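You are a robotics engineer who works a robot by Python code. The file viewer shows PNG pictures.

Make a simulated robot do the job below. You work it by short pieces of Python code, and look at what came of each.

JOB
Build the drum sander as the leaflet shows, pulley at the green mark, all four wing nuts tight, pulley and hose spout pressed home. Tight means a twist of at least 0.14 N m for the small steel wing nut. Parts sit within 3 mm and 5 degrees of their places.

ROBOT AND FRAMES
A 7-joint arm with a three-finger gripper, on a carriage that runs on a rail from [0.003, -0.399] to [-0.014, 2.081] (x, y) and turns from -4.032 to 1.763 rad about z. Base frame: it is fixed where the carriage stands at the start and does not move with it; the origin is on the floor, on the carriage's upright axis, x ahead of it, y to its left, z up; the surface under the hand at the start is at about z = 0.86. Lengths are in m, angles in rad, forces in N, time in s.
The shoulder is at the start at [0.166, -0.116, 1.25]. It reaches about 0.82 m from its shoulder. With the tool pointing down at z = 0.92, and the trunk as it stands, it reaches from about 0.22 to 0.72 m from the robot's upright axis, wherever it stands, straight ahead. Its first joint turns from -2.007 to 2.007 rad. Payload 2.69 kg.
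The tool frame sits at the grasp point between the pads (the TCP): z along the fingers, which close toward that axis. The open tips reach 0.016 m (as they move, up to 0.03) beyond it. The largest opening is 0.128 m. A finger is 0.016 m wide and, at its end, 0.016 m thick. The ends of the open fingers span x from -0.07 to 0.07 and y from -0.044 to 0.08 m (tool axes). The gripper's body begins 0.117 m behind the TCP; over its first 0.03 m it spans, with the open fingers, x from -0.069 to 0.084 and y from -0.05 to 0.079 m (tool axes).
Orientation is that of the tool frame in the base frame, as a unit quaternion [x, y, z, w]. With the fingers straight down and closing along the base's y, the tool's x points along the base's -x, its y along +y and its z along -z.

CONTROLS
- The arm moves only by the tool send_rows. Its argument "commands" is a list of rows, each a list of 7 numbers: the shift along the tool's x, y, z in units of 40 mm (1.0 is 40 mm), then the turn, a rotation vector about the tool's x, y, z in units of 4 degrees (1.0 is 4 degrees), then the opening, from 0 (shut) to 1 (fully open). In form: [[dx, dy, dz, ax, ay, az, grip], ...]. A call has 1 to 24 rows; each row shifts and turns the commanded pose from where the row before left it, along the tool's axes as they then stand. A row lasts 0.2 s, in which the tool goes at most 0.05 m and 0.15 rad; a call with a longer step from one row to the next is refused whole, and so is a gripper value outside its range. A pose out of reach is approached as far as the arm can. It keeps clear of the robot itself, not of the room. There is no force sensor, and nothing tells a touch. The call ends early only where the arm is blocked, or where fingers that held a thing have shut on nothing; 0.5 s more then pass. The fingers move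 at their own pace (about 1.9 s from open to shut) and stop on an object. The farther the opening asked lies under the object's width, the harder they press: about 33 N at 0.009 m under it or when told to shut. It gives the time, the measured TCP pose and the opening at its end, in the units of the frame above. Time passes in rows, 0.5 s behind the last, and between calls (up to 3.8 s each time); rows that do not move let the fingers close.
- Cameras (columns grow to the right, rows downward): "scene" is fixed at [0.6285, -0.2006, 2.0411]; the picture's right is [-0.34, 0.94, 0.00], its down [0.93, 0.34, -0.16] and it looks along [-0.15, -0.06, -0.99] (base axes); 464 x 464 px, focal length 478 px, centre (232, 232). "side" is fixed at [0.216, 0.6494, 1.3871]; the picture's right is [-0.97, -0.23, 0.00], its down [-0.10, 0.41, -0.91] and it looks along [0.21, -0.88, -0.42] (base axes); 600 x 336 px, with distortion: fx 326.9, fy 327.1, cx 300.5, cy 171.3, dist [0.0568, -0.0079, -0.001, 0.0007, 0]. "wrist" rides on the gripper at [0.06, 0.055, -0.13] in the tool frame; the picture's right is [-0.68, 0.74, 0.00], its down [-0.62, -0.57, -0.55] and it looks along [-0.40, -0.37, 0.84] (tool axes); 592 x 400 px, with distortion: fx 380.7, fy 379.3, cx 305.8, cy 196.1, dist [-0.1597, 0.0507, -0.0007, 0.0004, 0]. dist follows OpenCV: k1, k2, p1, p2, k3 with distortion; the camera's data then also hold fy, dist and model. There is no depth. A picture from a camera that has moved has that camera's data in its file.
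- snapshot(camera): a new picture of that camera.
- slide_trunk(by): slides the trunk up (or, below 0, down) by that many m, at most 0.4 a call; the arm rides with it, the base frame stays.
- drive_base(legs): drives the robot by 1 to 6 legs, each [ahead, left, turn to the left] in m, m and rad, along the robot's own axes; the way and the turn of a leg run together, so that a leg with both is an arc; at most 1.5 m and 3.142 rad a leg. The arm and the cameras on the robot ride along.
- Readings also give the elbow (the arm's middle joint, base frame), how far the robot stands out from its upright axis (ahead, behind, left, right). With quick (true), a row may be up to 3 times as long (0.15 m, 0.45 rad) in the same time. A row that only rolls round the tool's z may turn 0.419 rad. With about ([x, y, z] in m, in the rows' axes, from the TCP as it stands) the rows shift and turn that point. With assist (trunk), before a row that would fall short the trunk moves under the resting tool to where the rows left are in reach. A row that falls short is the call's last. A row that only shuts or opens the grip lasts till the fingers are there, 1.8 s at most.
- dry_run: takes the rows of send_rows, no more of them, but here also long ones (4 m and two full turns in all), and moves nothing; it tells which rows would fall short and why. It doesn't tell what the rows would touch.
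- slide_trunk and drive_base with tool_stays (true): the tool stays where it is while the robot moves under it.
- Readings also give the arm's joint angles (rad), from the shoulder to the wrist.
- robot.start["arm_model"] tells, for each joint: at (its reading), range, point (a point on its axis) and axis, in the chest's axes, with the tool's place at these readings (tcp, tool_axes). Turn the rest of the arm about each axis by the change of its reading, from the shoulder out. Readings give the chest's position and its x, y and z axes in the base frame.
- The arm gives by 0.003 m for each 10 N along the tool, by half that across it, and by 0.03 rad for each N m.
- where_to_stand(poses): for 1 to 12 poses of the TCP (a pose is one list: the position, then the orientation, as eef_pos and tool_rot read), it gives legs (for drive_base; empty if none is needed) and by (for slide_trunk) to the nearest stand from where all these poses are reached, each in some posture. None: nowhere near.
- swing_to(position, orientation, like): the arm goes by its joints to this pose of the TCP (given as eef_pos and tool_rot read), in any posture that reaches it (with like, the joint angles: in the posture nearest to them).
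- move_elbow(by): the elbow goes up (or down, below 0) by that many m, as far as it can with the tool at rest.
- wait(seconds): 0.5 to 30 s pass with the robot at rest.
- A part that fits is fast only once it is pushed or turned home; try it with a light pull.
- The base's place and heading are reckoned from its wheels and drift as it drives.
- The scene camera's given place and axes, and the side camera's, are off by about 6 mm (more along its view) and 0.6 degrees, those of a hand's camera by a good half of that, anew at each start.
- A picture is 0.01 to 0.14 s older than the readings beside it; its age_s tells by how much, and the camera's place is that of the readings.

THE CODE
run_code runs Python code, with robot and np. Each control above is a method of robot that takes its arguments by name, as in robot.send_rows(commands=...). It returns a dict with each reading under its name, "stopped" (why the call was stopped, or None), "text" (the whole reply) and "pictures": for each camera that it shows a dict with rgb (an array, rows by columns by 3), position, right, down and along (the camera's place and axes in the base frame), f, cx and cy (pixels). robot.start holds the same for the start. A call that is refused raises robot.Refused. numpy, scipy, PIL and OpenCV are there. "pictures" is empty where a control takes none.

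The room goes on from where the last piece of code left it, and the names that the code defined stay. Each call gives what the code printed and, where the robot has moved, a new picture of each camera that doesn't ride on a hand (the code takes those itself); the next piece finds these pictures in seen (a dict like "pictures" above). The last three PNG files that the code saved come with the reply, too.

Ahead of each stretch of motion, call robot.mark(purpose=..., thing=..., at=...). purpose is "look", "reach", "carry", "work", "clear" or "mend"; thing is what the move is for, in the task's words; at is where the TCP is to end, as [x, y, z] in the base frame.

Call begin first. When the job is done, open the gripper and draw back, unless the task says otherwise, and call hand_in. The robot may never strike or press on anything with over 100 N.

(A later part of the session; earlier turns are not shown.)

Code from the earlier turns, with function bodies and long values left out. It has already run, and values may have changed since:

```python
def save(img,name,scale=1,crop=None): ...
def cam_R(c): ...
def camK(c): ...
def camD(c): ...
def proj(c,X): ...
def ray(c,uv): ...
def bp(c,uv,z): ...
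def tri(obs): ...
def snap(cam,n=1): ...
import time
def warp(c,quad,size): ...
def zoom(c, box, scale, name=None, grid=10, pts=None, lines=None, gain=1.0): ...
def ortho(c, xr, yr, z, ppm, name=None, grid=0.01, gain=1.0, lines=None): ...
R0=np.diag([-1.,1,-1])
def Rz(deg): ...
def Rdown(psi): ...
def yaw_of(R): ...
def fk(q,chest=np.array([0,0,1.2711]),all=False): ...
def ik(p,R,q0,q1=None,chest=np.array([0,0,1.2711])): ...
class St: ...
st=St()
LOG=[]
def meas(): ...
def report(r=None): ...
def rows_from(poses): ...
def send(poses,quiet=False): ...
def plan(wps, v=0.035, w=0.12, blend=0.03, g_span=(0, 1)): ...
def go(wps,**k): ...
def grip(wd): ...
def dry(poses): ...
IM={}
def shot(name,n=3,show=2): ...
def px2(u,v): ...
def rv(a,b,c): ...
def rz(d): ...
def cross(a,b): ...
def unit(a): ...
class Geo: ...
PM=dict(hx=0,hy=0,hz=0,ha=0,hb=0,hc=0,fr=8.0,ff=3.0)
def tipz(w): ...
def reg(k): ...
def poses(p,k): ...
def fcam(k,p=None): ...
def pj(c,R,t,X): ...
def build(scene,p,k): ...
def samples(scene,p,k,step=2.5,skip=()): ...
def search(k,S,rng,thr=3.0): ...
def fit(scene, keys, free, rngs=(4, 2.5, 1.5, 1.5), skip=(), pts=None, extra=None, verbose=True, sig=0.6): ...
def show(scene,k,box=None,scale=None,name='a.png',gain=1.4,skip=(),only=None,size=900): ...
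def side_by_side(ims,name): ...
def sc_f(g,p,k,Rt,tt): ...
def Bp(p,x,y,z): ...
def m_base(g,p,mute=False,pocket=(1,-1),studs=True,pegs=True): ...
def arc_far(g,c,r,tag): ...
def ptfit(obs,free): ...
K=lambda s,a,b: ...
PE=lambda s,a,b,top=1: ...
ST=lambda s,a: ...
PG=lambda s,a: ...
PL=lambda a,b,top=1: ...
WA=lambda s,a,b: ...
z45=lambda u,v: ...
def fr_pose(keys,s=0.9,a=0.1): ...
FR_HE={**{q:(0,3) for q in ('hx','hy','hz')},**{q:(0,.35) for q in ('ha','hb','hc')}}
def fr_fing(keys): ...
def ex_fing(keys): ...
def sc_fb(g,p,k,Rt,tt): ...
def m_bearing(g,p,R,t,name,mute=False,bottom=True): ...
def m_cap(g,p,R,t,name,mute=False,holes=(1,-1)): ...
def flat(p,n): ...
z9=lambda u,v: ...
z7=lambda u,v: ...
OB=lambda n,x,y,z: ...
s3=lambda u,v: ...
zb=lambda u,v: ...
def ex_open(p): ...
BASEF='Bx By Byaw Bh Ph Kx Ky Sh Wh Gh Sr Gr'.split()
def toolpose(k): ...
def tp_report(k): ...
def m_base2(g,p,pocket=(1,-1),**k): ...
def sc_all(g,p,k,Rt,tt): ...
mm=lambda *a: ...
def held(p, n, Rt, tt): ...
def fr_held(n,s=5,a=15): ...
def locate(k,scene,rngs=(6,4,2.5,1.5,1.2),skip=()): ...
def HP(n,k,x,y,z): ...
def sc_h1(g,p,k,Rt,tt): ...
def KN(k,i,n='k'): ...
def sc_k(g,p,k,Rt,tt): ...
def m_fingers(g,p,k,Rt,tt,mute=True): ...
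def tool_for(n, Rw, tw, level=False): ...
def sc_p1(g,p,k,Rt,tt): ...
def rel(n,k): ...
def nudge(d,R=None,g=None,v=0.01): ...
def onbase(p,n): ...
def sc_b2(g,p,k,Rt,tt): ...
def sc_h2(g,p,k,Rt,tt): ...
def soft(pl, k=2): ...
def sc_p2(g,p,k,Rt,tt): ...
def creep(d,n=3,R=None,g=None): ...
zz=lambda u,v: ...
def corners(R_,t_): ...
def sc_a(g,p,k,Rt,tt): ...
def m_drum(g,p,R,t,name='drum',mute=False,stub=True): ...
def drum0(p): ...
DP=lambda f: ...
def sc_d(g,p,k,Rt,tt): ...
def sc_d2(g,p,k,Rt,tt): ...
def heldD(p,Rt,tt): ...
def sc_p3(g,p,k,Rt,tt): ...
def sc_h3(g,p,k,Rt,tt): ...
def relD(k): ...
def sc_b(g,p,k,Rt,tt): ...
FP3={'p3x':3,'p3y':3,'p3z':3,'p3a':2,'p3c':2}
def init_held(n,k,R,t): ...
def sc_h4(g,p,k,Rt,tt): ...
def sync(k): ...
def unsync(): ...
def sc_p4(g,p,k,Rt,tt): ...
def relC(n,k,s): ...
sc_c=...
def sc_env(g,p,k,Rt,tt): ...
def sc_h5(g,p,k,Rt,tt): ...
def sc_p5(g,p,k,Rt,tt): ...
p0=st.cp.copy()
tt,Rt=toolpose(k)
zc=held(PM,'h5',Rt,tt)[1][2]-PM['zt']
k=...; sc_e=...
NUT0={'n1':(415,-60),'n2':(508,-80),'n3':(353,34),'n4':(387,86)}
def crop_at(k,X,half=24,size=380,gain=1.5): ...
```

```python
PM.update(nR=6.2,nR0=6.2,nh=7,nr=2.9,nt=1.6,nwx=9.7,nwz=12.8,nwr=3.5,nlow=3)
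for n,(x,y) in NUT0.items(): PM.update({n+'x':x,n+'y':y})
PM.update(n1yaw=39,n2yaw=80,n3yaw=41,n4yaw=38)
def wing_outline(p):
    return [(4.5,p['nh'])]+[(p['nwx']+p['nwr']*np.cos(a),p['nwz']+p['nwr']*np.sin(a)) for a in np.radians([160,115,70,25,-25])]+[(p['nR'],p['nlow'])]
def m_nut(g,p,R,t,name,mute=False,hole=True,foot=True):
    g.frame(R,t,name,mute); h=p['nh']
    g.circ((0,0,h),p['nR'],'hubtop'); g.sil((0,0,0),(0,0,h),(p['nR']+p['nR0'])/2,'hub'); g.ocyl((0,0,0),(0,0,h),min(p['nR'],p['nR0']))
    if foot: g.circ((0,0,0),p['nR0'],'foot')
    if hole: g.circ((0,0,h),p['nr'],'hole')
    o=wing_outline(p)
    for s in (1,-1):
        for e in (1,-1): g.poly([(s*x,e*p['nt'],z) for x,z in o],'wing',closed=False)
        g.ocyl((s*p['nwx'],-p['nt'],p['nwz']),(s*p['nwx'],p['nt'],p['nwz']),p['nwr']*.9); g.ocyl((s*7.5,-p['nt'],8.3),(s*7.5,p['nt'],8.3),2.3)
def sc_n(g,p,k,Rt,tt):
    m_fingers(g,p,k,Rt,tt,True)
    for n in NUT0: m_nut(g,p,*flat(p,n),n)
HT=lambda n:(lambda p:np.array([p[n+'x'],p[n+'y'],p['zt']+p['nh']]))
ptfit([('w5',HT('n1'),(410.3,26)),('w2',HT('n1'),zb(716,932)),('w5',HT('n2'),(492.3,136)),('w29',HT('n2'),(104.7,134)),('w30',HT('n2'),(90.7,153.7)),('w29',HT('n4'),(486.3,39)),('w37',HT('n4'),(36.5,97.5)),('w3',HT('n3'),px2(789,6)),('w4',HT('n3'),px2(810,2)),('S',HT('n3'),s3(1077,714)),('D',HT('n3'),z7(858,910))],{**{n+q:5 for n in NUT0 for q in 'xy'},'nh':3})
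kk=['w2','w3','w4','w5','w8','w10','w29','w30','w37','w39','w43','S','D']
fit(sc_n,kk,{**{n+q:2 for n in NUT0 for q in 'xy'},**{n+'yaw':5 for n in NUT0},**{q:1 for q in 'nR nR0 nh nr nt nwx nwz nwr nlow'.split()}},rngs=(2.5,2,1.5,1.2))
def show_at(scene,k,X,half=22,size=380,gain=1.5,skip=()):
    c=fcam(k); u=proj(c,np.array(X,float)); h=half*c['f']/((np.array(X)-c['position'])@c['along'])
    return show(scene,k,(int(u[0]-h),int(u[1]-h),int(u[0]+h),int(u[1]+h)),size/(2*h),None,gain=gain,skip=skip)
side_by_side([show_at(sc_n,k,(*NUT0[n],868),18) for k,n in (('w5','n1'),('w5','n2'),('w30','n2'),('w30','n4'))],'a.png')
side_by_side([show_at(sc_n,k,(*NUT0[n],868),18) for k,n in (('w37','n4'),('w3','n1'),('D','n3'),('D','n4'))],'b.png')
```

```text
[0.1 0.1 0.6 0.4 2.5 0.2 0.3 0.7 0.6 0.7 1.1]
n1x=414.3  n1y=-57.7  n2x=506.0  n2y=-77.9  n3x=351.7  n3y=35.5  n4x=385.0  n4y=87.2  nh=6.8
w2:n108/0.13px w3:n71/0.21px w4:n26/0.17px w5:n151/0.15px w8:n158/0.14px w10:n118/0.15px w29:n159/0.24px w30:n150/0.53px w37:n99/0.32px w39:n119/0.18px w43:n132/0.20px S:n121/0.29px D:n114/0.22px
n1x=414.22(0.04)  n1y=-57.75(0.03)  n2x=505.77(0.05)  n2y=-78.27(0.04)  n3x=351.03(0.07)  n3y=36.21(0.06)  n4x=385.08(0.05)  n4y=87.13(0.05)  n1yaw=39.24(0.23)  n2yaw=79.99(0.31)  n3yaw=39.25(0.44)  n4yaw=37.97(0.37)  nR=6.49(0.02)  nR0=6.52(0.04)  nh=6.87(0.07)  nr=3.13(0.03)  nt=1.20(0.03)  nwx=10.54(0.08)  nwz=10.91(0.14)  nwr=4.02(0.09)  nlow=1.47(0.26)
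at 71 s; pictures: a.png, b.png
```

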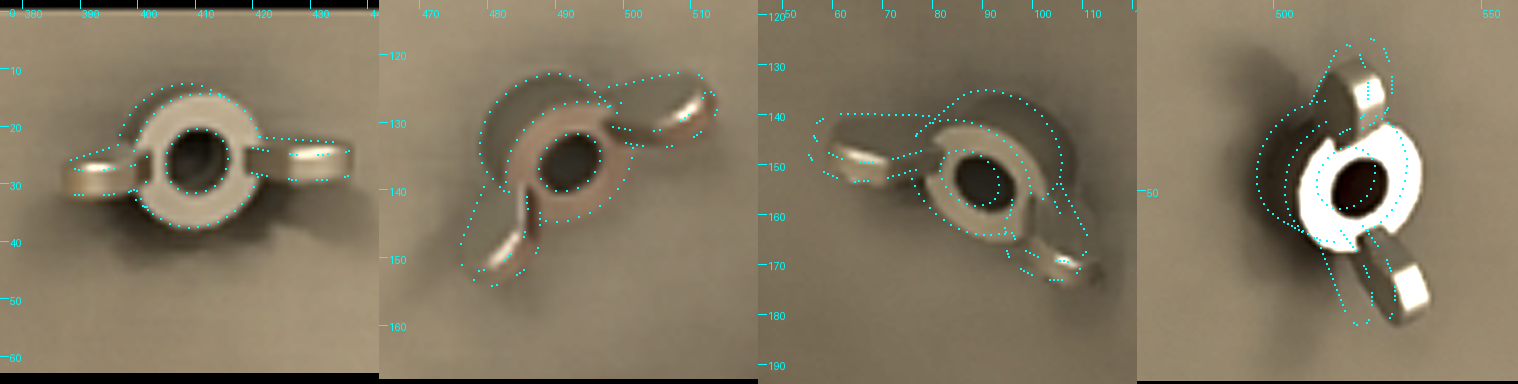

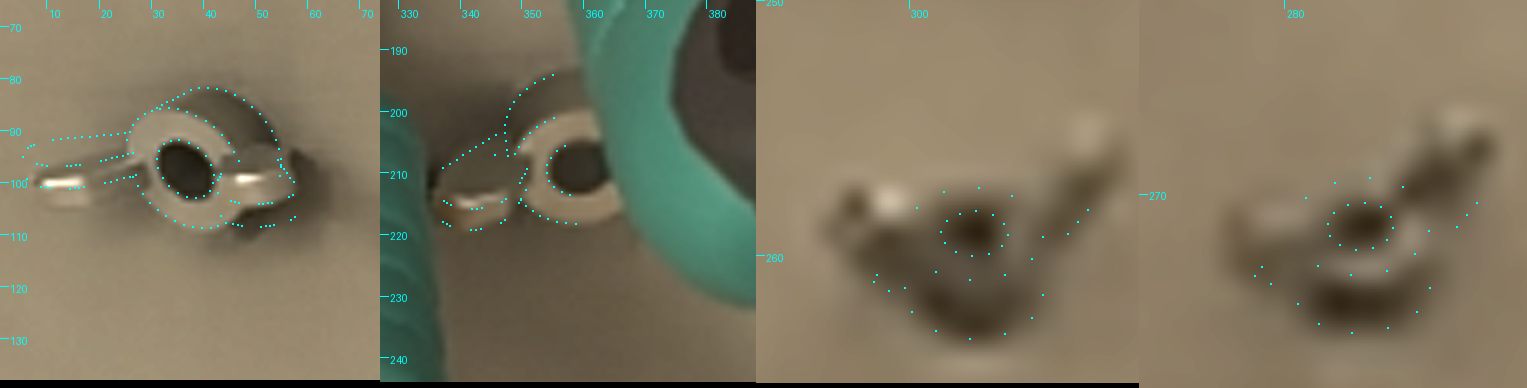

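```python
PM.update(n4yaw=46,nt=1.5)
fit(sc_n,['w30'],fr_pose(['w30'],1.2,.15),rngs=(4,2.5,1.5),verbose=False)
kk=['w2','w3','w4','w5','w8','w10','w29','w30','w37','w39','w43']
fit(sc_n,kk,{**{n+q:1 for n in NUT0 for q in 'xy'},**{n+'yaw':5 for n in NUT0},**{q:1 for q in 'nR nR0 nh nr nt nwx nwz nwr nlow'.split()},**{k+'.'+q:.3 for k in kk for q in 'xyz'}},rngs=(2,1.5,1.2),verbose=('n',))
def nut_grasp(n,zt=1.0,off=1.4):
    psi=PM[n+'yaw']+60; Rg=Rdown(psi); u=Rg@rz(330)@[1,0,0]
    return np.array([PM[n+'x'],PM[n+'y'],PM['zt']+zt+tipz(15)])-off*u,Rg
pg,Rg=nut_grasp('n1'); print(pg,yaw_of(Rg),tipz(15),tipz(26))
robot.mark(purpose='reach',thing='first wing nut',at=list(mm(pg)))
send(soft(plan([(st.cp+mm(0,0,38),None,None),(mm(pg[0],pg[1],1005),Rdown(65),0.034),(mm(pg[0],pg[1],945),Rg,0.026),(mm(pg[0],pg[1],912),Rg,0.026)],v=0.035,w=.14,blend=0.015),1))
def sc_g(g,p,k,Rt,tt):
    sc_e(g,p,k,Rt,tt)
    for n in ONTABLE: m_nut(g,p,*flat(p,n),n)
ONTABLE=['n1','n2','n3','n4']
k='w44'; shot(k); locate(k,sc_g,skip=('drum.',))
```

```text
w2:n107/0.13px w3:n70/0.13px w4:n31/0.10px w5:n149/0.11px w8:n154/0.13px w10:n124/0.12px w29:n175/0.16px w30:n199/0.19px w37:n113/0.23px w39:n118/0.13px w43:n124/0.12px
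n1x=414.15(0.11)  n1y=-57.63(0.10)  n2x=505.61(0.13)  n2y=-78.19(0.11)  n3x=351.04(0.15)  n3y=36.09(0.17)  n4x=385.07(0.12)  n4y=86.89(0.14)  n1yaw=39.90(0.24)  n2yaw=79.56(0.31)  n3yaw=39.08(0.37)  n4yaw=49.64(0.22)  nR=6.50(0.02)  nR0=6.42(0.05)  nh=7.22(0.13)  nr=3.15(0.03)  nt=1.29(0.03)  nwx=10.59(0.07)  nwz=11.03(0.16)  nwr=3.97(0.08)  nlow=1.17(0.33)
[413.25199208 -56.55229074 889.34974086] 99.89516926931243 27.948868139149255 29.113259159085032
t 74.5 stop None pos [412.7 -57.3 911.7] yaw 99.8 err mm [-0.6 -0.7 -0.3] deg [-0.32 -0.03 -0.08] w 27.7 q [0.986, -1.26, 0.216, 2.201, -0.23, 0.845, -1.684] chest z 1.0696
n 458 med 0.21 w44 tool [412.59 -57.17 912.07] yaw 99.90 | -cmd [-0.66 -0.61  0.07] [-0.28 -0.03  0.01] | -read [-0.11  0.13  0.37] [ 0.05 -0.    0.09] | w 27.7 r 21.81 21.74 21.97 tip 29.41
at 75 s; pictures: scene, side, w_w44.png
```

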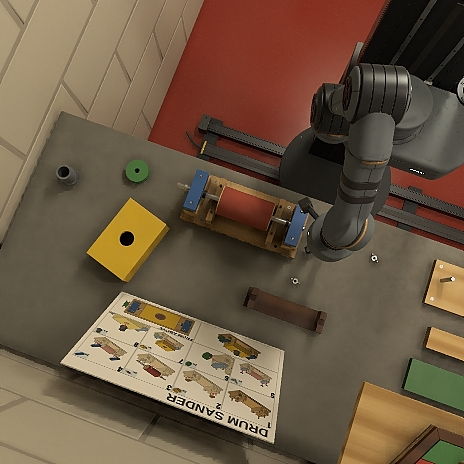

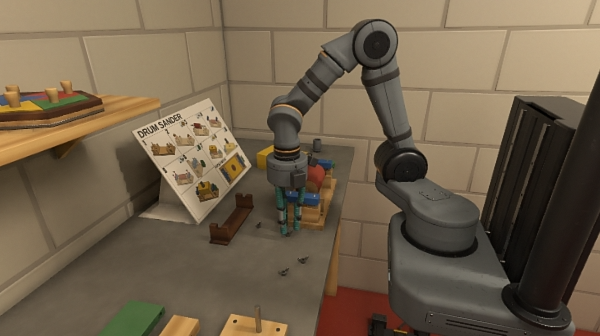

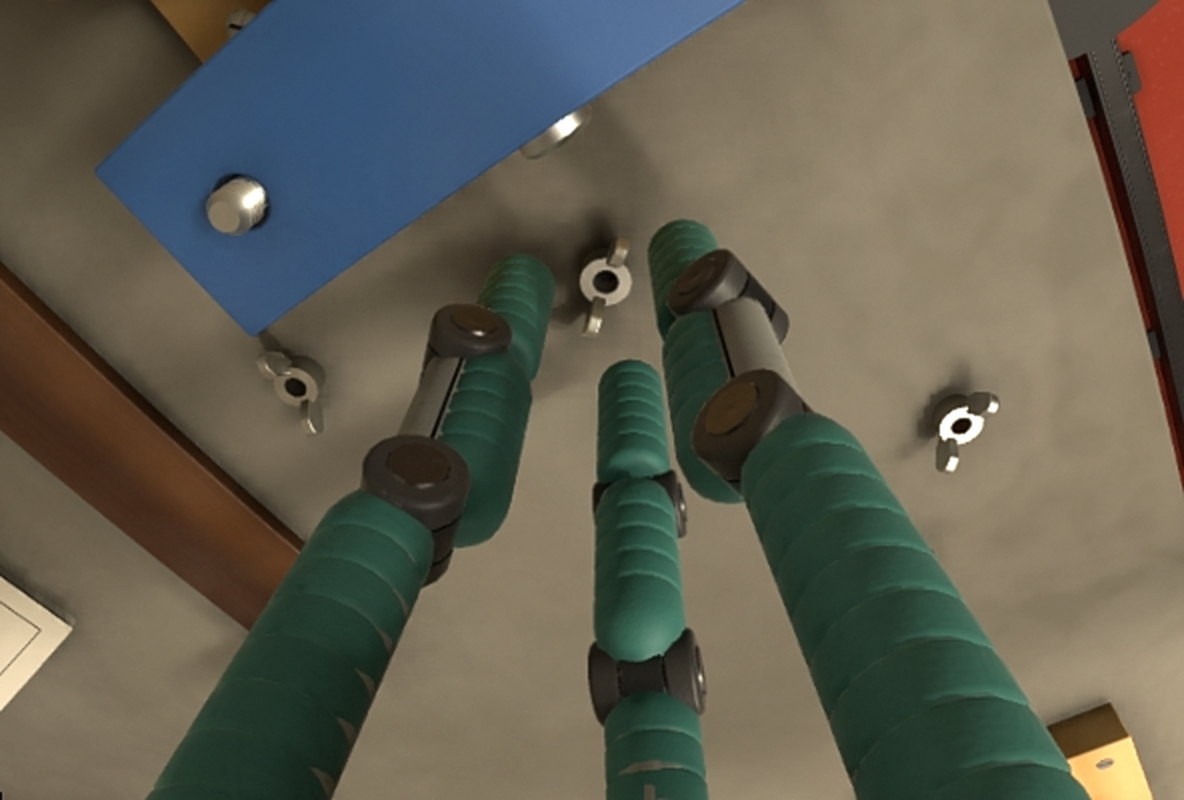

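```python
send(soft(plan([(mm(pg+[0.2,0.2,1.5]),Rg,None)],v=0.02),1))
k='w45'; shot(k,show=0); locate(k,sc_g,skip=('drum.',))
init_held('h6',k,*flat(PM,'n1')); print(toolpose(k)[0]-pg)
```

```text
t 75.8 stop None pos [411.7 -58.5 890.7] yaw 99.8 err mm [-1.8 -2.1 -0.1] deg [-0.32 -0.03 -0.08] w 27.7 q [0.993, -1.269, 0.272, 2.232, -0.202, 0.742, -1.653] chest z 1.0696
n 478 med 0.21 w45 tool [413.   -56.75 891.27] yaw 99.93 | -cmd [-0.45 -0.4   0.42] [-0.18 -0.07  0.03] | -read [1.3  1.75 0.57] [ 0.15 -0.04  0.11] | w 27.7 r 21.85 21.69 21.89 tip 29.48
h6 [-9.600e-01 -9.600e-01 -3.087e+01  4.000e-02 -1.900e-01 -6.003e+01]
[-0.24854013 -0.20004135  1.91930364]
at 76 s; pictures: scene, side
```

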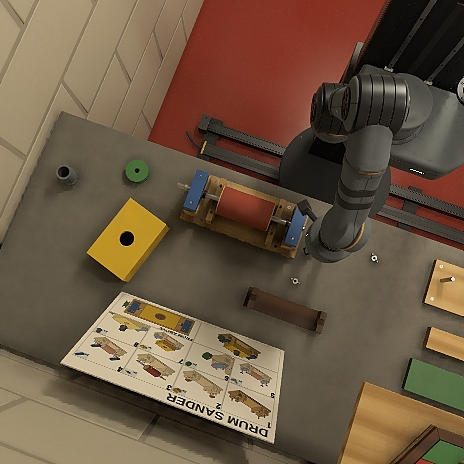

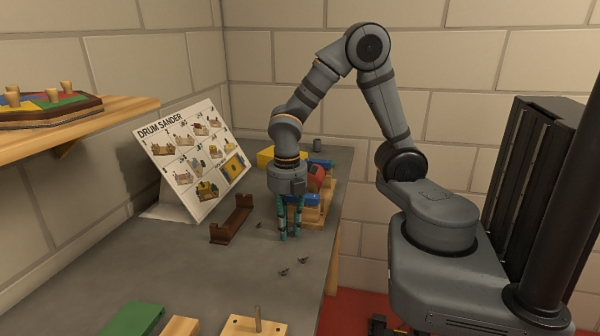

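```python
p1=st.cp+mm(0.15,0.15,-1.9)
send([(p1,st.cR,0.019/0.128),(p1,st.cR,0.012/0.128)])
k='w46'; shot(k,show=0); ONTABLE=['n2','n3','n4']; locate(k,sc_g,skip=('drum.',))
init_held('h6',k,*flat(PM,'n1'))
def sc_h6(g,p,k,Rt,tt): m_fingers(g,p,k,Rt,tt,True); m_nut(g,p,*held(p,'h6',Rt,tt),'h6')
NB=(275,105,345,185)
side_by_side([show(sc_h6,k,NB,8,None),zoom(IM[k],NB,8,gain=1.6)],'a.png')
```

```text
t 76.9 stop None pos [413.9 -55.6 889.4] yaw 99.9 err mm [0.3 0.6 0.5] deg [-0.24 -0.1   0.01] w 15.2 q [0.993, -1.271, 0.279, 2.234, -0.199, 0.73, -1.646] chest z 1.0695
n 305 med 0.33 w46 tool [412.95 -57.79 890.18] yaw 99.65 | -cmd [-0.65 -1.59  1.23] [-0.06 -0.02 -0.25] | -read [-0.95 -2.19  0.78] [ 0.17  0.09 -0.26] | w 15.2 r 15.42 15.25 15.45 tip 28.43
h6 [-1.000e-02 -1.200e+00 -2.978e+01  0.000e+00 -7.000e-02 -5.975e+01]
at 77 s; pictures: scene, side, a.png
```

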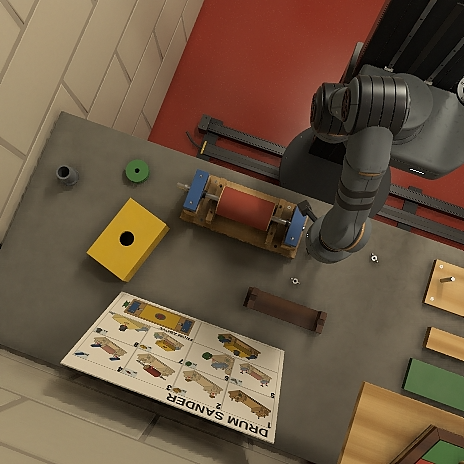

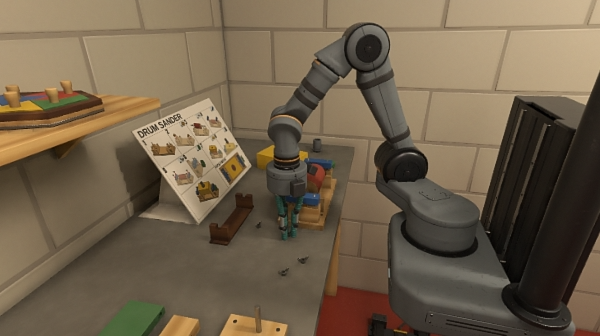

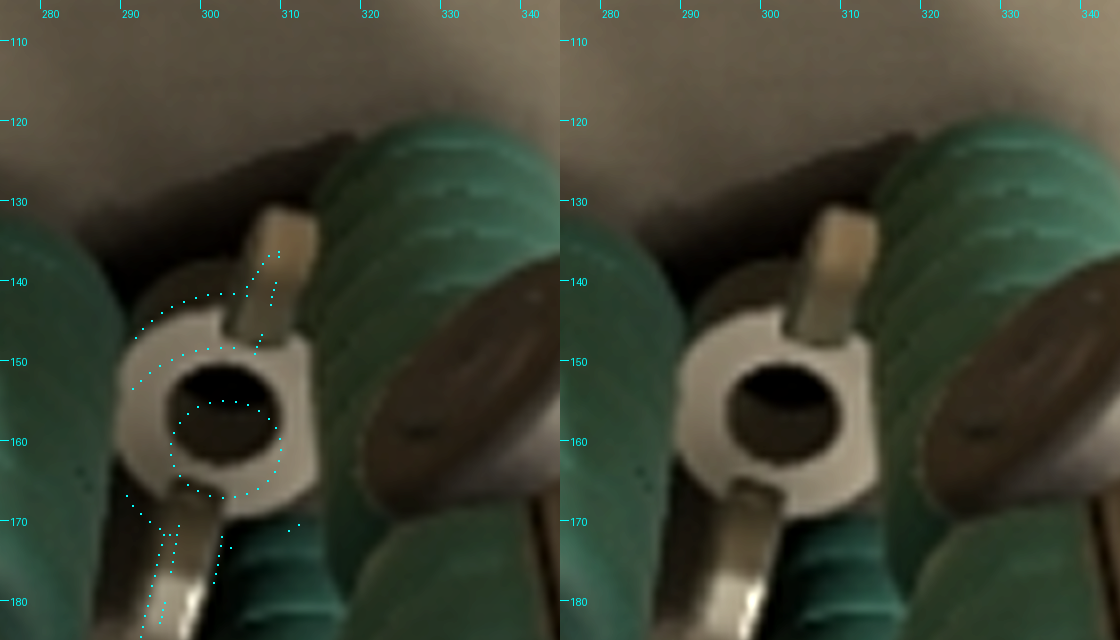

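```python
def seed(k,tt):
    if 'img' not in IM[k]: reg(k)
    d=tt-toolpose(k)[0]
    for q,v in zip('xyz',d): PM[k+'.'+q]+=v
def loc2(k,scene,skip=(),prev=None):
    # try a few starting poses, keep the best fit
    if 'img' not in IM[k]: reg(k)
    c=IM[k]; seeds=[c['tp']*1000+[-.2,1.3,.5],c['cp']*1000]
    if prev: seeds.append(toolpose(prev)[0]+(c['cp']-IM[prev]['cp'])*1000)
    best=None
    for s in seeds:
        for q in 'abc': PM[k+'.'+q]=0.
        seed(k,s)
        fit(scene,[k],{**fr_pose([k],1.5,.15),**fr_fing([k])},rngs=(5,3,2,1.3,1.2),extra=lambda p:[(p[k+'.r0']-p[k+'.r1'])/.3,(p[k+'.r0']-p[k+'.r2'])/.3,(p[k+'.tip']-tipz(c['w']*1000))/.5],verbose=False,skip=skip)
        T=fit.T[k]; sc=(T['wt']*np.exp(-.5*(T['r']/.35)**2)).sum()
        if best is None or sc>best[0]: best=(sc,{n:v for n,v in PM.items() if n.startswith(k+'.')},len(T['r']),np.median(np.abs(T['r'])))
    PM.update(best[1]); print('n %d med %.2f'%best[2:],end=' '); tp_report(k)
k='w46'; loc2(k,sc_g,skip=('drum.',),prev='w45')
init_held('h6',k,*flat(PM,'n1'))
FN=lambda n,z,sz=.25,sa=2:{n+'x':2,n+'y':2,n+'z':(z,sz),n+'a':(0,sa),n+'b':(0,sa),n+'c':6}
zn=PM['h6z']
fit(sc_h6,[k],FN('h6',zn,sa=.1),rngs=(5,3,2),verbose=False); fit(sc_h6,[k],FN('h6',zn),rngs=(1.5,1.2))
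NB=(280,120,330,200)
side_by_side([show(sc_h6,k,NB,8,None),zoom(IM[k],NB,8,gain=1.6)],'a.png')
```

```text
n 405 med 0.20 w46 tool [413.69 -55.57 889.16] yaw 99.95 | -cmd [0.09 0.63 0.21] [-0.12 -0.2   0.05] | -read [-0.21  0.03 -0.24] [ 0.11 -0.09  0.04] | w 15.2 r 15.42 15.25 15.45 tip 28.43
h6 [-2.020e+00 -1.000e-02 -2.876e+01  1.700e-01 -1.500e-01 -6.005e+01]
w46:n66/0.19px
h6x=-1.89(0.14)  h6y=0.69(0.18)  h6z=-28.72(0.25)  h6a=0.65(1.13)  h6b=-2.23(0.80)  h6c=-57.97(0.37)
at 77 s; pictures: a.png
```

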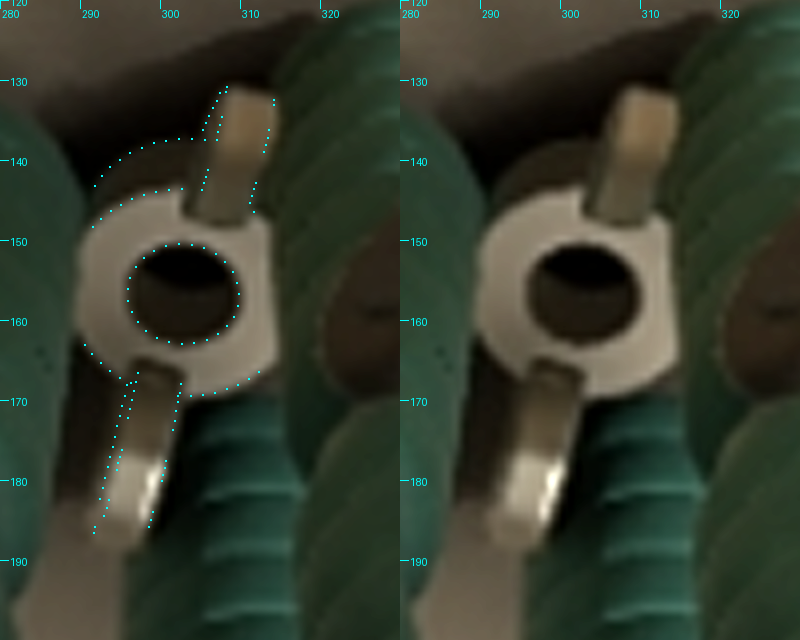

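```python
def stud(e,s,dz=0): return Bp(PM,e*34,s*125,PM['Sh']+dz)
def tool_nut(n,P,psi):
    H=rz(psi); return P-H@np.array([PM[n+q] for q in 'xyz']),H@R0
pt,Rt_=tool_nut('h6',stud(-1,1,9),142)
robot.mark(purpose='carry',thing='first wing nut',at=list(mm(pt-[0,0,10])))
send(soft(plan([(mm(411,-60,1005),Rdown(118),None),(mm(pt[0],pt[1],1012),Rt_,None),(mm(pt),Rt_,None)],v=0.035,blend=0.025)))
k='w47'; shot(k)
def sc_p6(g,p,k,Rt,tt): sc_g(g,p,k,Rt,tt); m_nut(g,p,*held(p,'h6',Rt,tt),'h6')
def relN(n,k,e,s):
    tt,Rt=toolpose(k); R,t=held(PM,n,Rt,tt); d=t-stud(e,s); print('nut-stud',np.round(d,2),'axis tilt',np.round(np.degrees(R[:2,2]),1),'nut yaw %.1f'%np.degrees(np.arctan2(R[1,0],R[0,0]))); return d
loc2(k,sc_p6,skip=('drum.','h6.')); fit(sc_h6,[k],FN('h6',zn,.1),rngs=(2.5,1.5,1.2)); relN('h6',k,-1,1)
NB=(270,100,345,200)
side_by_side([show(sc_p6,k,NB,7,None),zoom(IM[k],NB,7,gain=1.4)],'a.png')
```

```text
t 79.5 stop None pos [ 355.8 -125.4  994.4] yaw 141.7 err mm [ 0.  -1.5 -0.6] deg [ 0.15  0.07 -0.28] w 15.2 q [1.145, -1.218, -0.08, 2.168, -0.342, 1.241, -2.744] chest z 1.0696
n 470 med 0.26 w47 tool [ 355.87 -125.76  995.46] yaw 141.85 | -cmd [ 0.09 -1.86  0.49] [ 0.16  0.02 -0.15] | -read [ 0.07 -0.36  1.06] [ 0.02 -0.05  0.13] | w 15.2 r 15.38 15.20 15.34 tip 27.86
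w47:n65/0.30px
h6x=-2.14(0.15)  h6y=0.58(0.19)  h6z=-28.77(0.10)  h6a=0.38(1.25)  h6b=-1.16(0.94)  h6c=-59.16(0.38)
nut-stud [ 0.34 -1.85  9.44] axis tilt [ 1.2 -0.6] nut yaw 82.7
at 79 s; pictures: scene, side, w_w47.png, a.png
```

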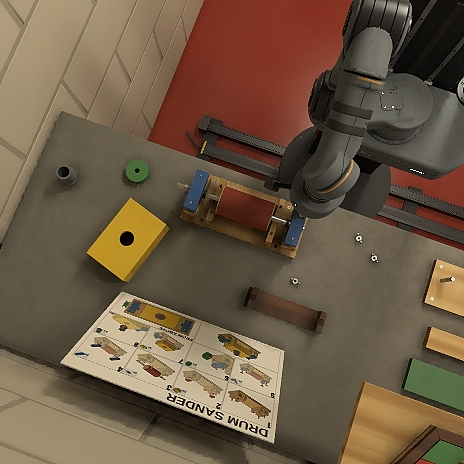

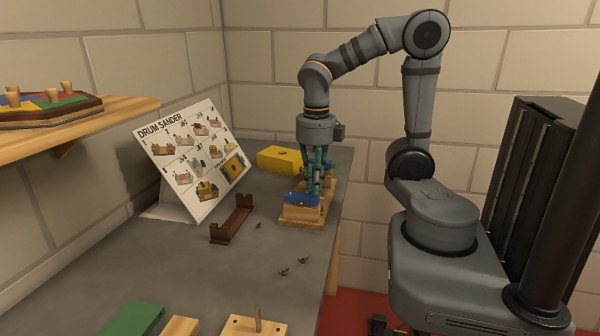

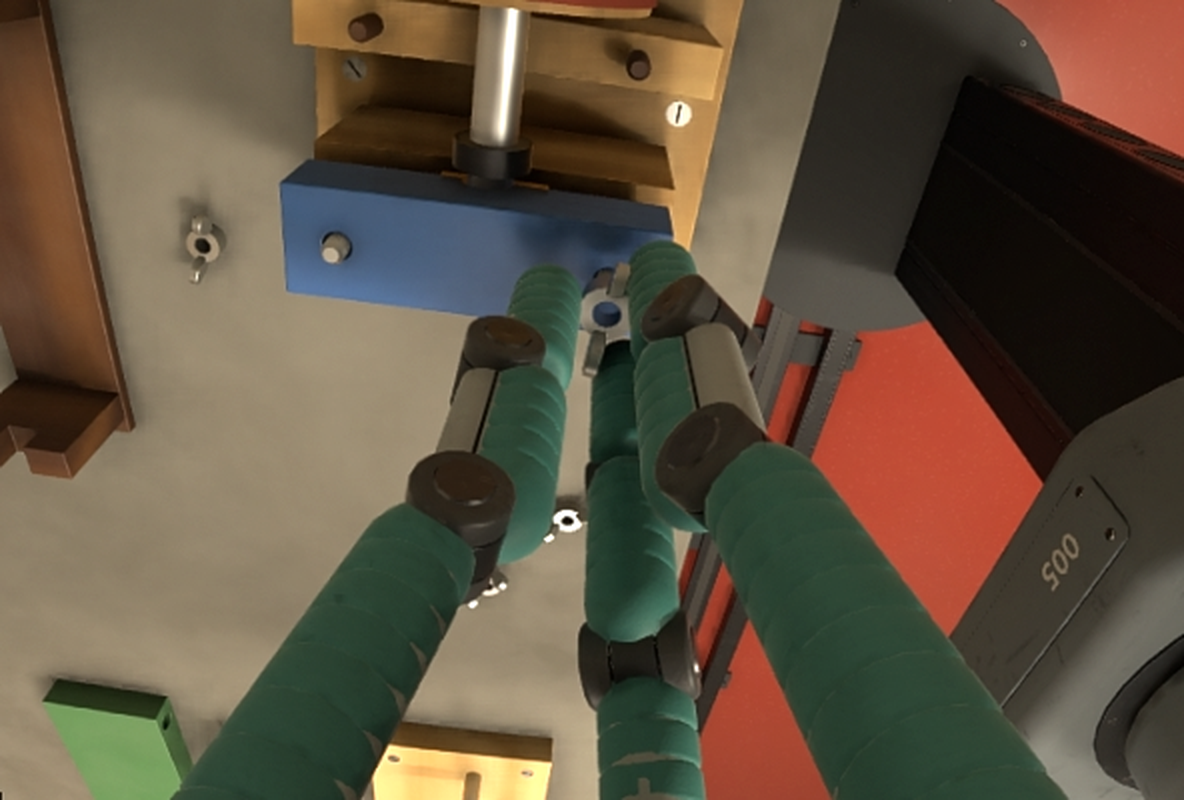

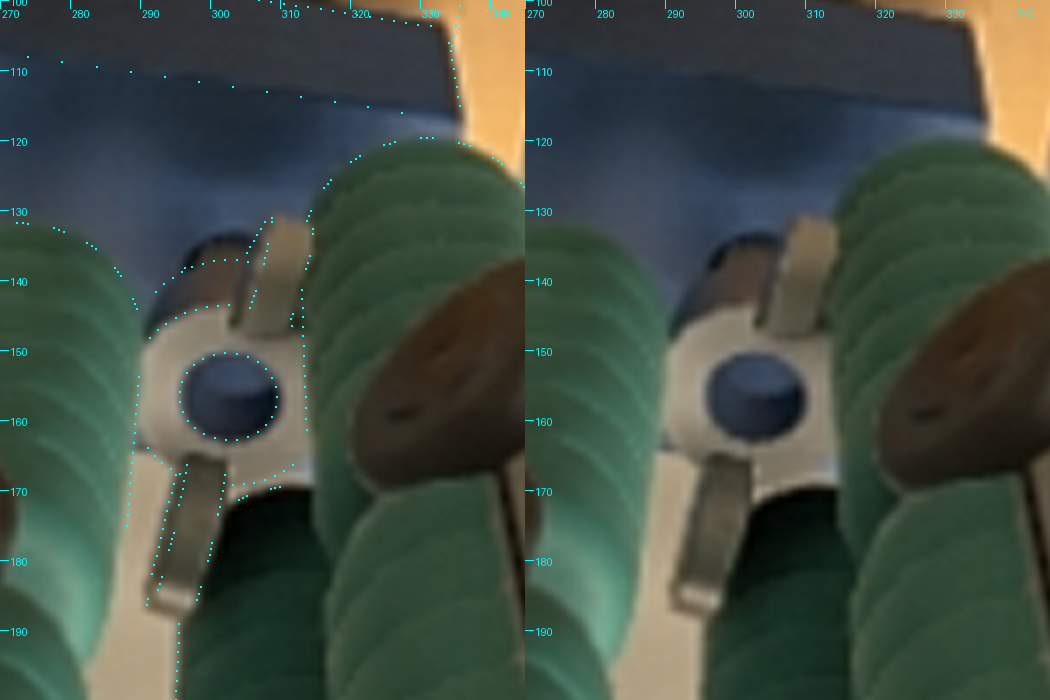

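```python
fit(sc_h6,['w46','w47'],FN('h6',zn,.1),rngs=(1.5,1.2))
creep([0.0,1.25,-7.6],n=3)
k='w48'; shot(k,show=0); loc2(k,sc_p6,skip=('drum.','h6.'),prev='w47'); relN('h6',k,-1,1);
```

```text
w46:n67/0.19px w47:n65/0.23px
h6x=-1.90(0.10)  h6y=0.66(0.14)  h6z=-28.76(0.10)  h6a=0.55(0.94)  h6b=-2.36(0.63)  h6c=-58.51(0.28)
t 80.3 stop None pos [ 354.9 -124.4  985.9] yaw 141.7 err mm [-0.9 -1.7 -1.5] deg [ 0.15  0.07 -0.28] w 15.2 q [1.141, -1.222, -0.072, 2.19, -0.328, 1.201, -2.723] chest z 1.0696
n 476 med 0.29 w48 tool [ 355.68 -123.86  988.3 ] yaw 141.80 | -cmd [-0.1  -1.21  0.93] [ 0.22  0.01 -0.2 ] | -read [0.78 0.54 2.4 ] [ 0.07 -0.07  0.08] | w 15.2 r 15.29 15.16 15.36 tip 28.65
nut-stud [-0.08  0.17  2.29] axis tilt [ 2.2 -1.2] nut yaw 83.3
at 80 s; pictures: scene, side
```

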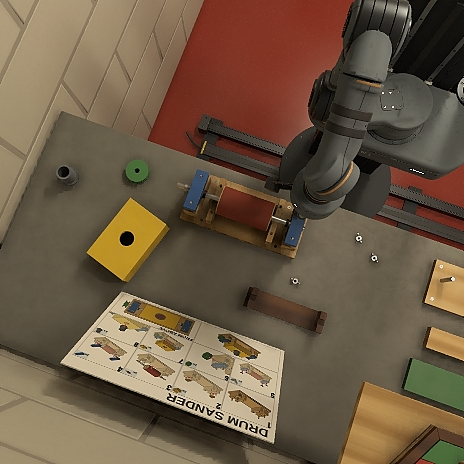

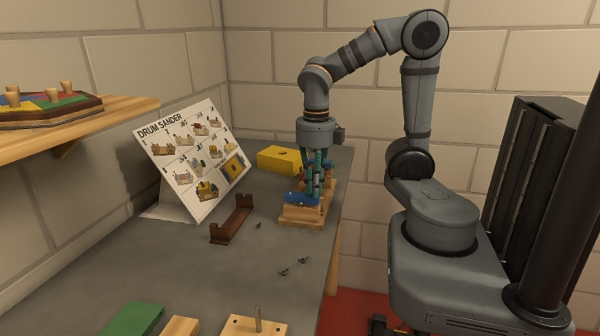

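```python
def resid(k):
    T=fit.T[k]; out=[]
    for t in sorted(set(T['tag'])):
        m=T['tag']==t
        if m.sum()>=5: out.append('%s n%d %.2f'%(t,m.sum(),np.median(T['r'][m])))
    print(' | '.join(out))
resid('w48')
show(sc_p6,'w48',(80,0,400,200),4.5,'a.png',gain=1.3);
```

```text
base.pedLtop0 n27 0.41 | base.pedLtop3 n5 0.59 | base.pedLvert n19 0.65 | base.pegLftop n7 -0.50 | base.pegLntop n7 -0.19 | base.platetop3 n11 -0.30 | base.pocketL0 n13 -0.27 | base.studLftop n7 0.16 | base.wallLtop0 n18 0.40 | base.wallLtop1 n6 0.06 | base.wallLtop2 n35 0.10 | base.wallLtop3 n11 -0.14 | base.wallLvert n6 -0.22 | f0.sil n8 -0.46 | f1.sil n10 0.01 | f2.sil n14 0.16 | n2.foot n7 -0.05 | n2.hole n12 0.03 | n2.hubtop n13 0.03 | n2.wing0 n6 -0.15 | n2.wing5 n6 -0.20 | n3.hole n7 0.09 | n3.hubtop n6 -0.30 | p5.bot0 n55 -0.13 | p5.hole n7 -0.44 | p5.top0 n37 0.12 | p5.top1 n22 -0.11 | p5.top2 n21 -0.14 | p5.vert n12 0.37
at 80 s; pictures: a.png
```

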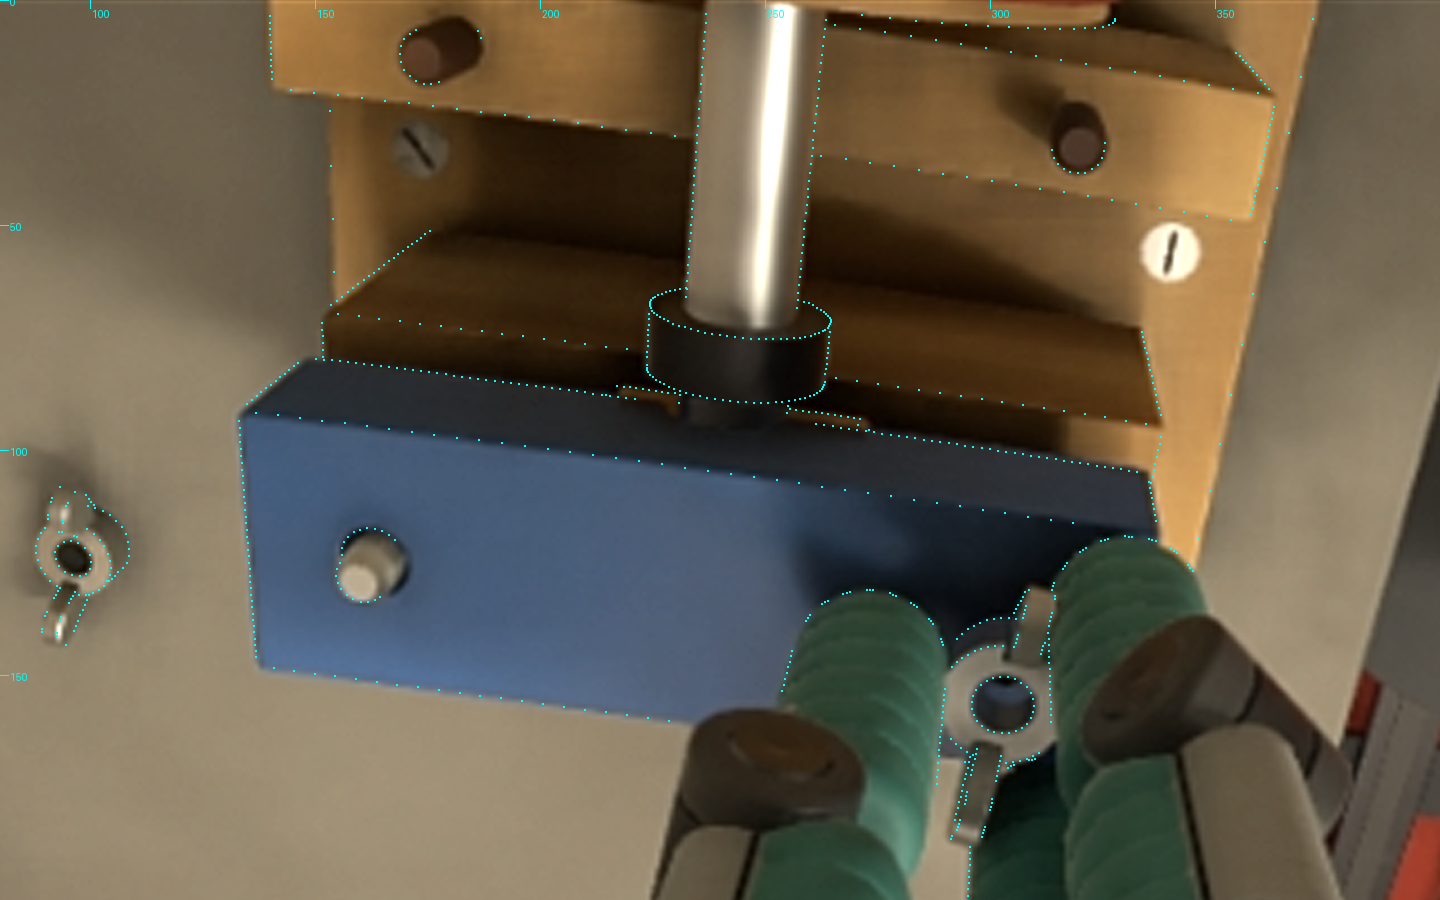

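```python
def sc_glob(g,p,k,Rt,tt):
    n=int(k[1:].rstrip('b')); m_fingers(g,p,k,Rt,tt,False); m_base(g,p,pocket=tuple(s for s,lim in ((1,6),(-1,15)) if n<lim))
    if 4<=n<=8: m_bearing(g,p,*held(p,'h1',Rt,tt),'h1',mute=True)
    if 13<=n<=20: m_bearing(g,p,*held(p,'h2',Rt,tt),'h2',mute=True)
    if n>=9: m_bearing(g,p,*onbase(p,'p1'),'p1',mute=True)
    if n>=21: m_bearing(g,p,*onbase(p,'p2'),'p2',mute=True)
    if 23<=n<=26: m_drum(g,p,*heldD(p,Rt,tt),mute=True)
    if n>=27: m_drum(g,p,*onbase(p,'p3'))
    if 30<=n<=35: m_cap(g,p,*held(p,'h4',Rt,tt),'h4',mute=True)
    if 38<=n<=42: m_cap(g,p,*held(p,'h5',Rt,tt),'h5',mute=True)
    if n>=36: m_cap(g,p,*onbase(p,'p4'),'p4')
    if n>=43: m_cap(g,p,*onbase(p,'p5'),'p5')
    for q in NUT0:
        if q!='n1' or n<46: m_nut(g,p,*flat(p,q),q)
GK=['w0','w1','w2','w3','w5','w10','w14','w24','w28','w31','w36','w39','w43','w44','w47','w48']
PM_before=dict(PM); t=time.time()
def ex_g(p):
    r=ex_fing(GK)(p)+[(p['w0.tip']-16)/.4,(p['w1.tip']-16)/.4,(p['w0.r0']-72)/.3,(p['w3.tip']-30)/.4]
    return r
fit(sc_glob,GK,{**FR_HE,**fr_fing(GK),'fr':.3,**{n:2 for n in BASEF},**{n:.3 for n in 'Bw Bl Pw Pl Ww Wl Wy Gy ca cb ch cr'.split()},**fr_held('p4',.5,.5),**fr_held('p5',.5,.5),**FP3,**{n+q:1 for n in NUT0 for q in 'xy'},'zt':(860,5),**fr_pose(GK)},rngs=(1.5,1.2,1.0),extra=ex_g,skip=('bodyend','wing'),verbose=('h','B','P','K','S','W','G','c','p','z','n','fr'))
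print(time.time()-t)
for k in ('w44','w47','w48'): tp_report(k)
```

```text
w0:n363/0.11px w1:n458/0.10px w2:n799/0.15px w3:n428/0.14px w5:n643/0.13px w10:n607/0.11px w14:n363/0.11px w24:n538/0.19px w28:n716/0.14px w31:n514/0.18px w36:n799/0.16px w39:n695/0.15px w43:n967/0.15px w44:n366/0.16px w47:n583/0.18px w48:n585/0.17px
hx=-0.00(0.16)  hy=1.50(0.16)  hz=-3.64(0.43)  ha=0.08(0.03)  hb=0.16(0.03)  hc=0.04(0.02)  fr=7.79(0.02)  Bx=391.61(0.24)  By=-250.79(0.21)  Byaw=0.37(0.03)  Bh=17.18(0.13)  Ph=62.70(0.12)  Kx=15.70(0.04)  Ky=12.42(0.04)  Sh=97.33(0.15)  Wh=62.65(0.12)  Gh=73.95(0.17)  Sr=2.72(0.02)  Gr=2.78(0.03)  Bw=64.95(0.03)  Bl=149.92(0.04)  Pw=49.93(0.02)  Pl=16.91(0.02)  Ww=54.85(0.03)  Wl=6.90(0.02)  Wy=76.00(0.02)  Gy=76.01(0.04)  ca=47.91(0.04)  cb=14.86(0.02)  ch=19.50(0.08)  cr=3.83(0.04)  p4x=-0.05(0.06)  p4y=-124.81(0.05)  p4z=72.97(0.15)  p4a=-0.28(0.14)  p4b=0.20(0.10)  p4c=0.18(0.05)  p5x=0.22(0.04)  p5y=124.71(0.04)  p5z=73.25(0.15)  p5a=-0.16(0.12)  p5b=0.09(0.10)  p5c=0.08(0.04)  p3x=-0.44(0.04)  p3y=-0.98(0.03)  p3z=72.61(0.14)  p3a=0.15(0.05)  p3c=0.04(0.02)  n1x=414.30(0.24)  n1y=-58.30(0.22)  n2x=505.89(0.25)  n2y=-78.99(0.22)  n3x=350.95(0.27)  n3y=35.59(0.25)  n4x=385.81(0.50)  n4y=86.98(0.50)  zt=859.75(0.50)
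9.32563591003418
w44 tool [412.47 -58.19 912.37] yaw 99.92 | -cmd [-0.78 -1.64  0.37] [-0.43  0.04  0.03] | -read [-0.23 -0.89  0.67] [-0.11  0.07  0.1 ] | w 27.7 r 21.72 21.70 21.75 tip 29.36
w47 tool [ 356.07 -126.35  995.73] yaw 141.75 | -cmd [ 0.29 -2.45  0.76] [ 0.01  0.04 -0.25] | -read [ 0.27 -0.95  1.33] [-0.13 -0.04  0.03] | w 15.2 r 15.29 15.26 15.26 tip 27.77
w48 tool [ 355.88 -124.49  988.54] yaw 141.68 | -cmd [ 0.1  -1.83  1.18] [ 0.08  0.01 -0.32] | -read [ 0.98 -0.09  2.64] [-0.07 -0.06 -0.03] | w 15.2 r 15.28 15.27 15.28 tip 28.62
at 80 s; pictures: none, as the robot has not moved
```

```python
SK=('bodyend','wing')
def sc_g(g,p,k,Rt,tt):
    m_fingers(g,p,k,Rt,tt,False); m_base(g,p,pocket=())
    for n in ('p1','p2'): m_bearing(g,p,*onbase(p,n),n,mute=True)
    m_drum(g,p,*onbase(p,'p3'))
    for n in ('p4','p5'): m_cap(g,p,*onbase(p,n),n)
    for n in ONTABLE: m_nut(g,p,*flat(p,n),n)
    for n in ONSTUD: m_nut(g,p,*onbase(p,n),n,mute=True)
ONSTUD=[]
def tipz(w): return 30.2-65+np.sqrt(65**2-(w/2+8-31.7)**2)
loc2('w46',sc_g,skip=SK,prev='w45'); zn=PM['zt']-toolpose('w46')[0][2]; print(zn)
fit(sc_h6,['w46','w47','w48'],FN('h6',zn,.1),rngs=(2,1.5,1.2))
loc2('w48',sc_p6,skip=SK+('h6.',),prev='w47'); d=relN('h6','w48',-1,1)
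```

```text
n 331 med 0.18 w46 tool [413.5  -56.59 889.56] yaw 99.92 | -cmd [-0.1  -0.39  0.61] [-0.3  -0.13  0.02] | -read [-0.4  -0.99  0.16] [-0.07 -0.03  0.01] | w 15.2 r 15.35 15.18 15.36 tip 28.43
-29.810067741045145
w46:n68/0.24px w47:n65/0.27px w48:n68/0.28px
h6x=-1.47(0.09)  h6y=0.33(0.12)  h6z=-29.80(0.10)  h6a=0.85(0.84)  h6b=-2.53(0.54)  h6c=-58.70(0.24)
n 568 med 0.18 w48 tool [ 355.88 -124.49  988.53] yaw 141.69 | -cmd [ 0.11 -1.84  1.16] [ 0.08  0.01 -0.31] | -read [ 0.98 -0.09  2.63] [-0.06 -0.06 -0.03] | w 15.2 r 15.21 15.09 15.27 tip 28.61
nut-stud [0.01 0.39 1.66] axis tilt [ 2.5 -1. ] nut yaw 83.0
at 80 s; pictures: none, as the robot has not moved
```

```python
creep([0.1,-0.3,-4.0],n=3)
k='w49'; shot(k,show=0); loc2(k,sc_p6,skip=SK+('h6.',),prev='w48'); fit(sc_h6,[k],FN('h6',-29.5,.1),rngs=(2.5,1.5,1.2)); relN('h6',k,-1,1)
NB=(280,120,330,200)
side_by_side([zoom(IM[q],NB,7,gain=1.4) for q in ('w48','w49')]+[show(sc_p6,k,NB,7,None)],'a.png')
```

```text
t 81.0 stop None pos [ 355.7 -123.6  984.8] yaw 141.7 err mm [-0.2 -0.6  1.4] deg [-0.11 -0.32 -0.28] w 15.2 q [1.141, -1.227, -0.073, 2.204, -0.326, 1.182, -2.71] chest z 1.0706
n 564 med 0.18 w49 tool [ 355.54 -124.46  986.75] yaw 141.72 | -cmd [-0.33 -1.5   3.38] [-0.14 -0.36 -0.28] | -read [-0.16 -0.86  1.95] [-0.02 -0.04 -0.  ] | w 15.2 r 15.17 15.08 15.23 tip 28.58
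w49:n64/0.22px
h6x=-2.05(0.13)  h6y=0.50(0.17)  h6z=-29.50(0.10)  h6a=-0.02(1.18)  h6b=-0.16(0.83)  h6c=-59.29(0.40)
nut-stud [ 0.21 -0.18  0.19] axis tilt [-0.2  0. ] nut yaw 82.4
at 81 s; pictures: scene, side, a.png
```

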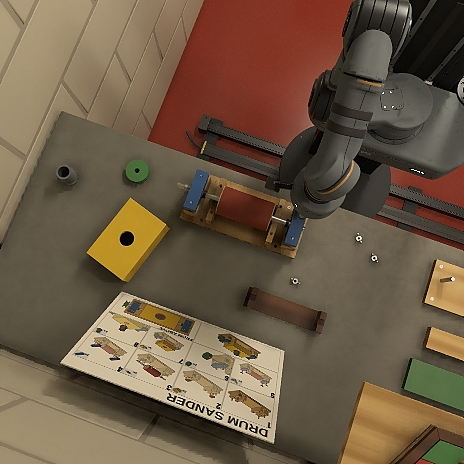

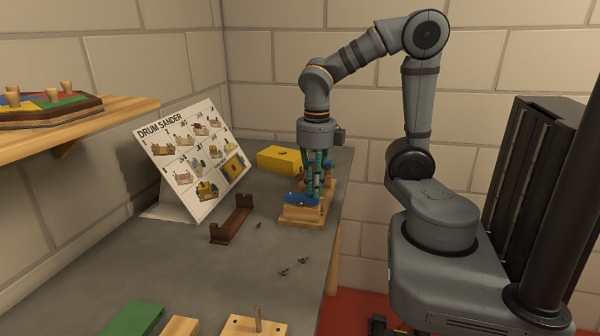

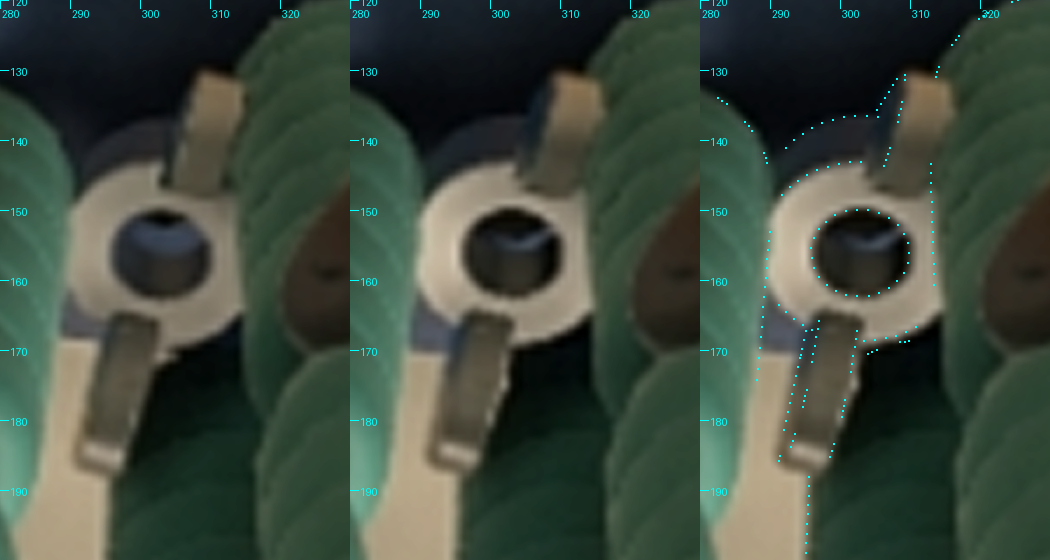

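```python
def turn(deg,off=(0,0),dz=0,step=22,g=None,quiet=False):
    # clockwise seen from above for deg>0, about a point given in the H frame (mm)
    n=1
    while True:
        wt=np.minimum(1,np.minimum(np.arange(1,n+1),np.arange(n,0,-1))/2)
        if wt.sum()*step>=abs(deg): break
        n+=1
    a=wt/wt.sum()*deg; ab=np.array([-off[0],off[1],0])/1000; gg=st.g if g is None else g/0.128
    rows=[[0,0,float(-dz*x/deg/40),0,0,float(x/4),float(gg)] for x in a]
    kw={'about':[float(v) for v in ab]} if np.any(ab) else {}
    r=robot.send_rows(commands=rows,**kw); st.last=r
    Rn=st.cR@rz(deg); st.cp=st.cp+st.cR@ab-Rn@ab+st.cR@[0,0,-dz/1000]; st.cR=Rn; st.g=gg
    LOG.append((st.cp.copy(),st.cR.copy(),st.g,{k:v for k,v in r.items() if k!='pictures'}))
    if r['stopped']: print('STOPPED',r['text'])
    if not quiet: report()
robot.mark(purpose='work',thing='first wing nut',at=list(st.cp))
try: turn(120,(-1.9,0.45))
except robot.Refused as e: print('refused',e)
k='w50'; shot(k,show=0); loc2(k,sc_p6,skip=SK+('h6.',),prev='w49'); fit(sc_h6,[k],FN('h6',-29.5,.1),rngs=(2.5,1.5,1.2)); relN('h6',k,-1,1)
side_by_side([zoom(IM[k],NB,7,gain=1.4),show(sc_p6,k,(100,0,520,280),2,None)],'a.png')
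```

```text
t 82.9 stop None pos [ 360.  -125.9  985.8] yaw 22.0 err mm [ 1.  -1.7  2.4] deg [-0.52 -0.33  0.01] w 15.2 q [1.009, -1.052, -0.126, 2.258, -0.333, 1.178, -0.656] chest z 1.0706
n 730 med 0.21 w50 tool [ 358.91 -125.78  986.29] yaw 21.94 | -cmd [-0.12 -1.59  2.92] [-0.49 -0.1  -0.06] | -read [-1.09  0.12  0.49] [ 0.03  0.23 -0.07] | w 15.2 r 15.28 15.22 15.30 tip 28.22
w50:n64/0.20px
h6x=-1.99(0.14)  h6y=0.35(0.18)  h6z=-29.50(0.10)  h6a=-0.01(1.26)  h6b=0.01(0.94)  h6c=-59.75(0.44)
nut-stud [ 0.17 -0.44 -0.28] axis tilt [-0.1  0.5] nut yaw -37.8
at 83 s; pictures: scene, side, a.png
```

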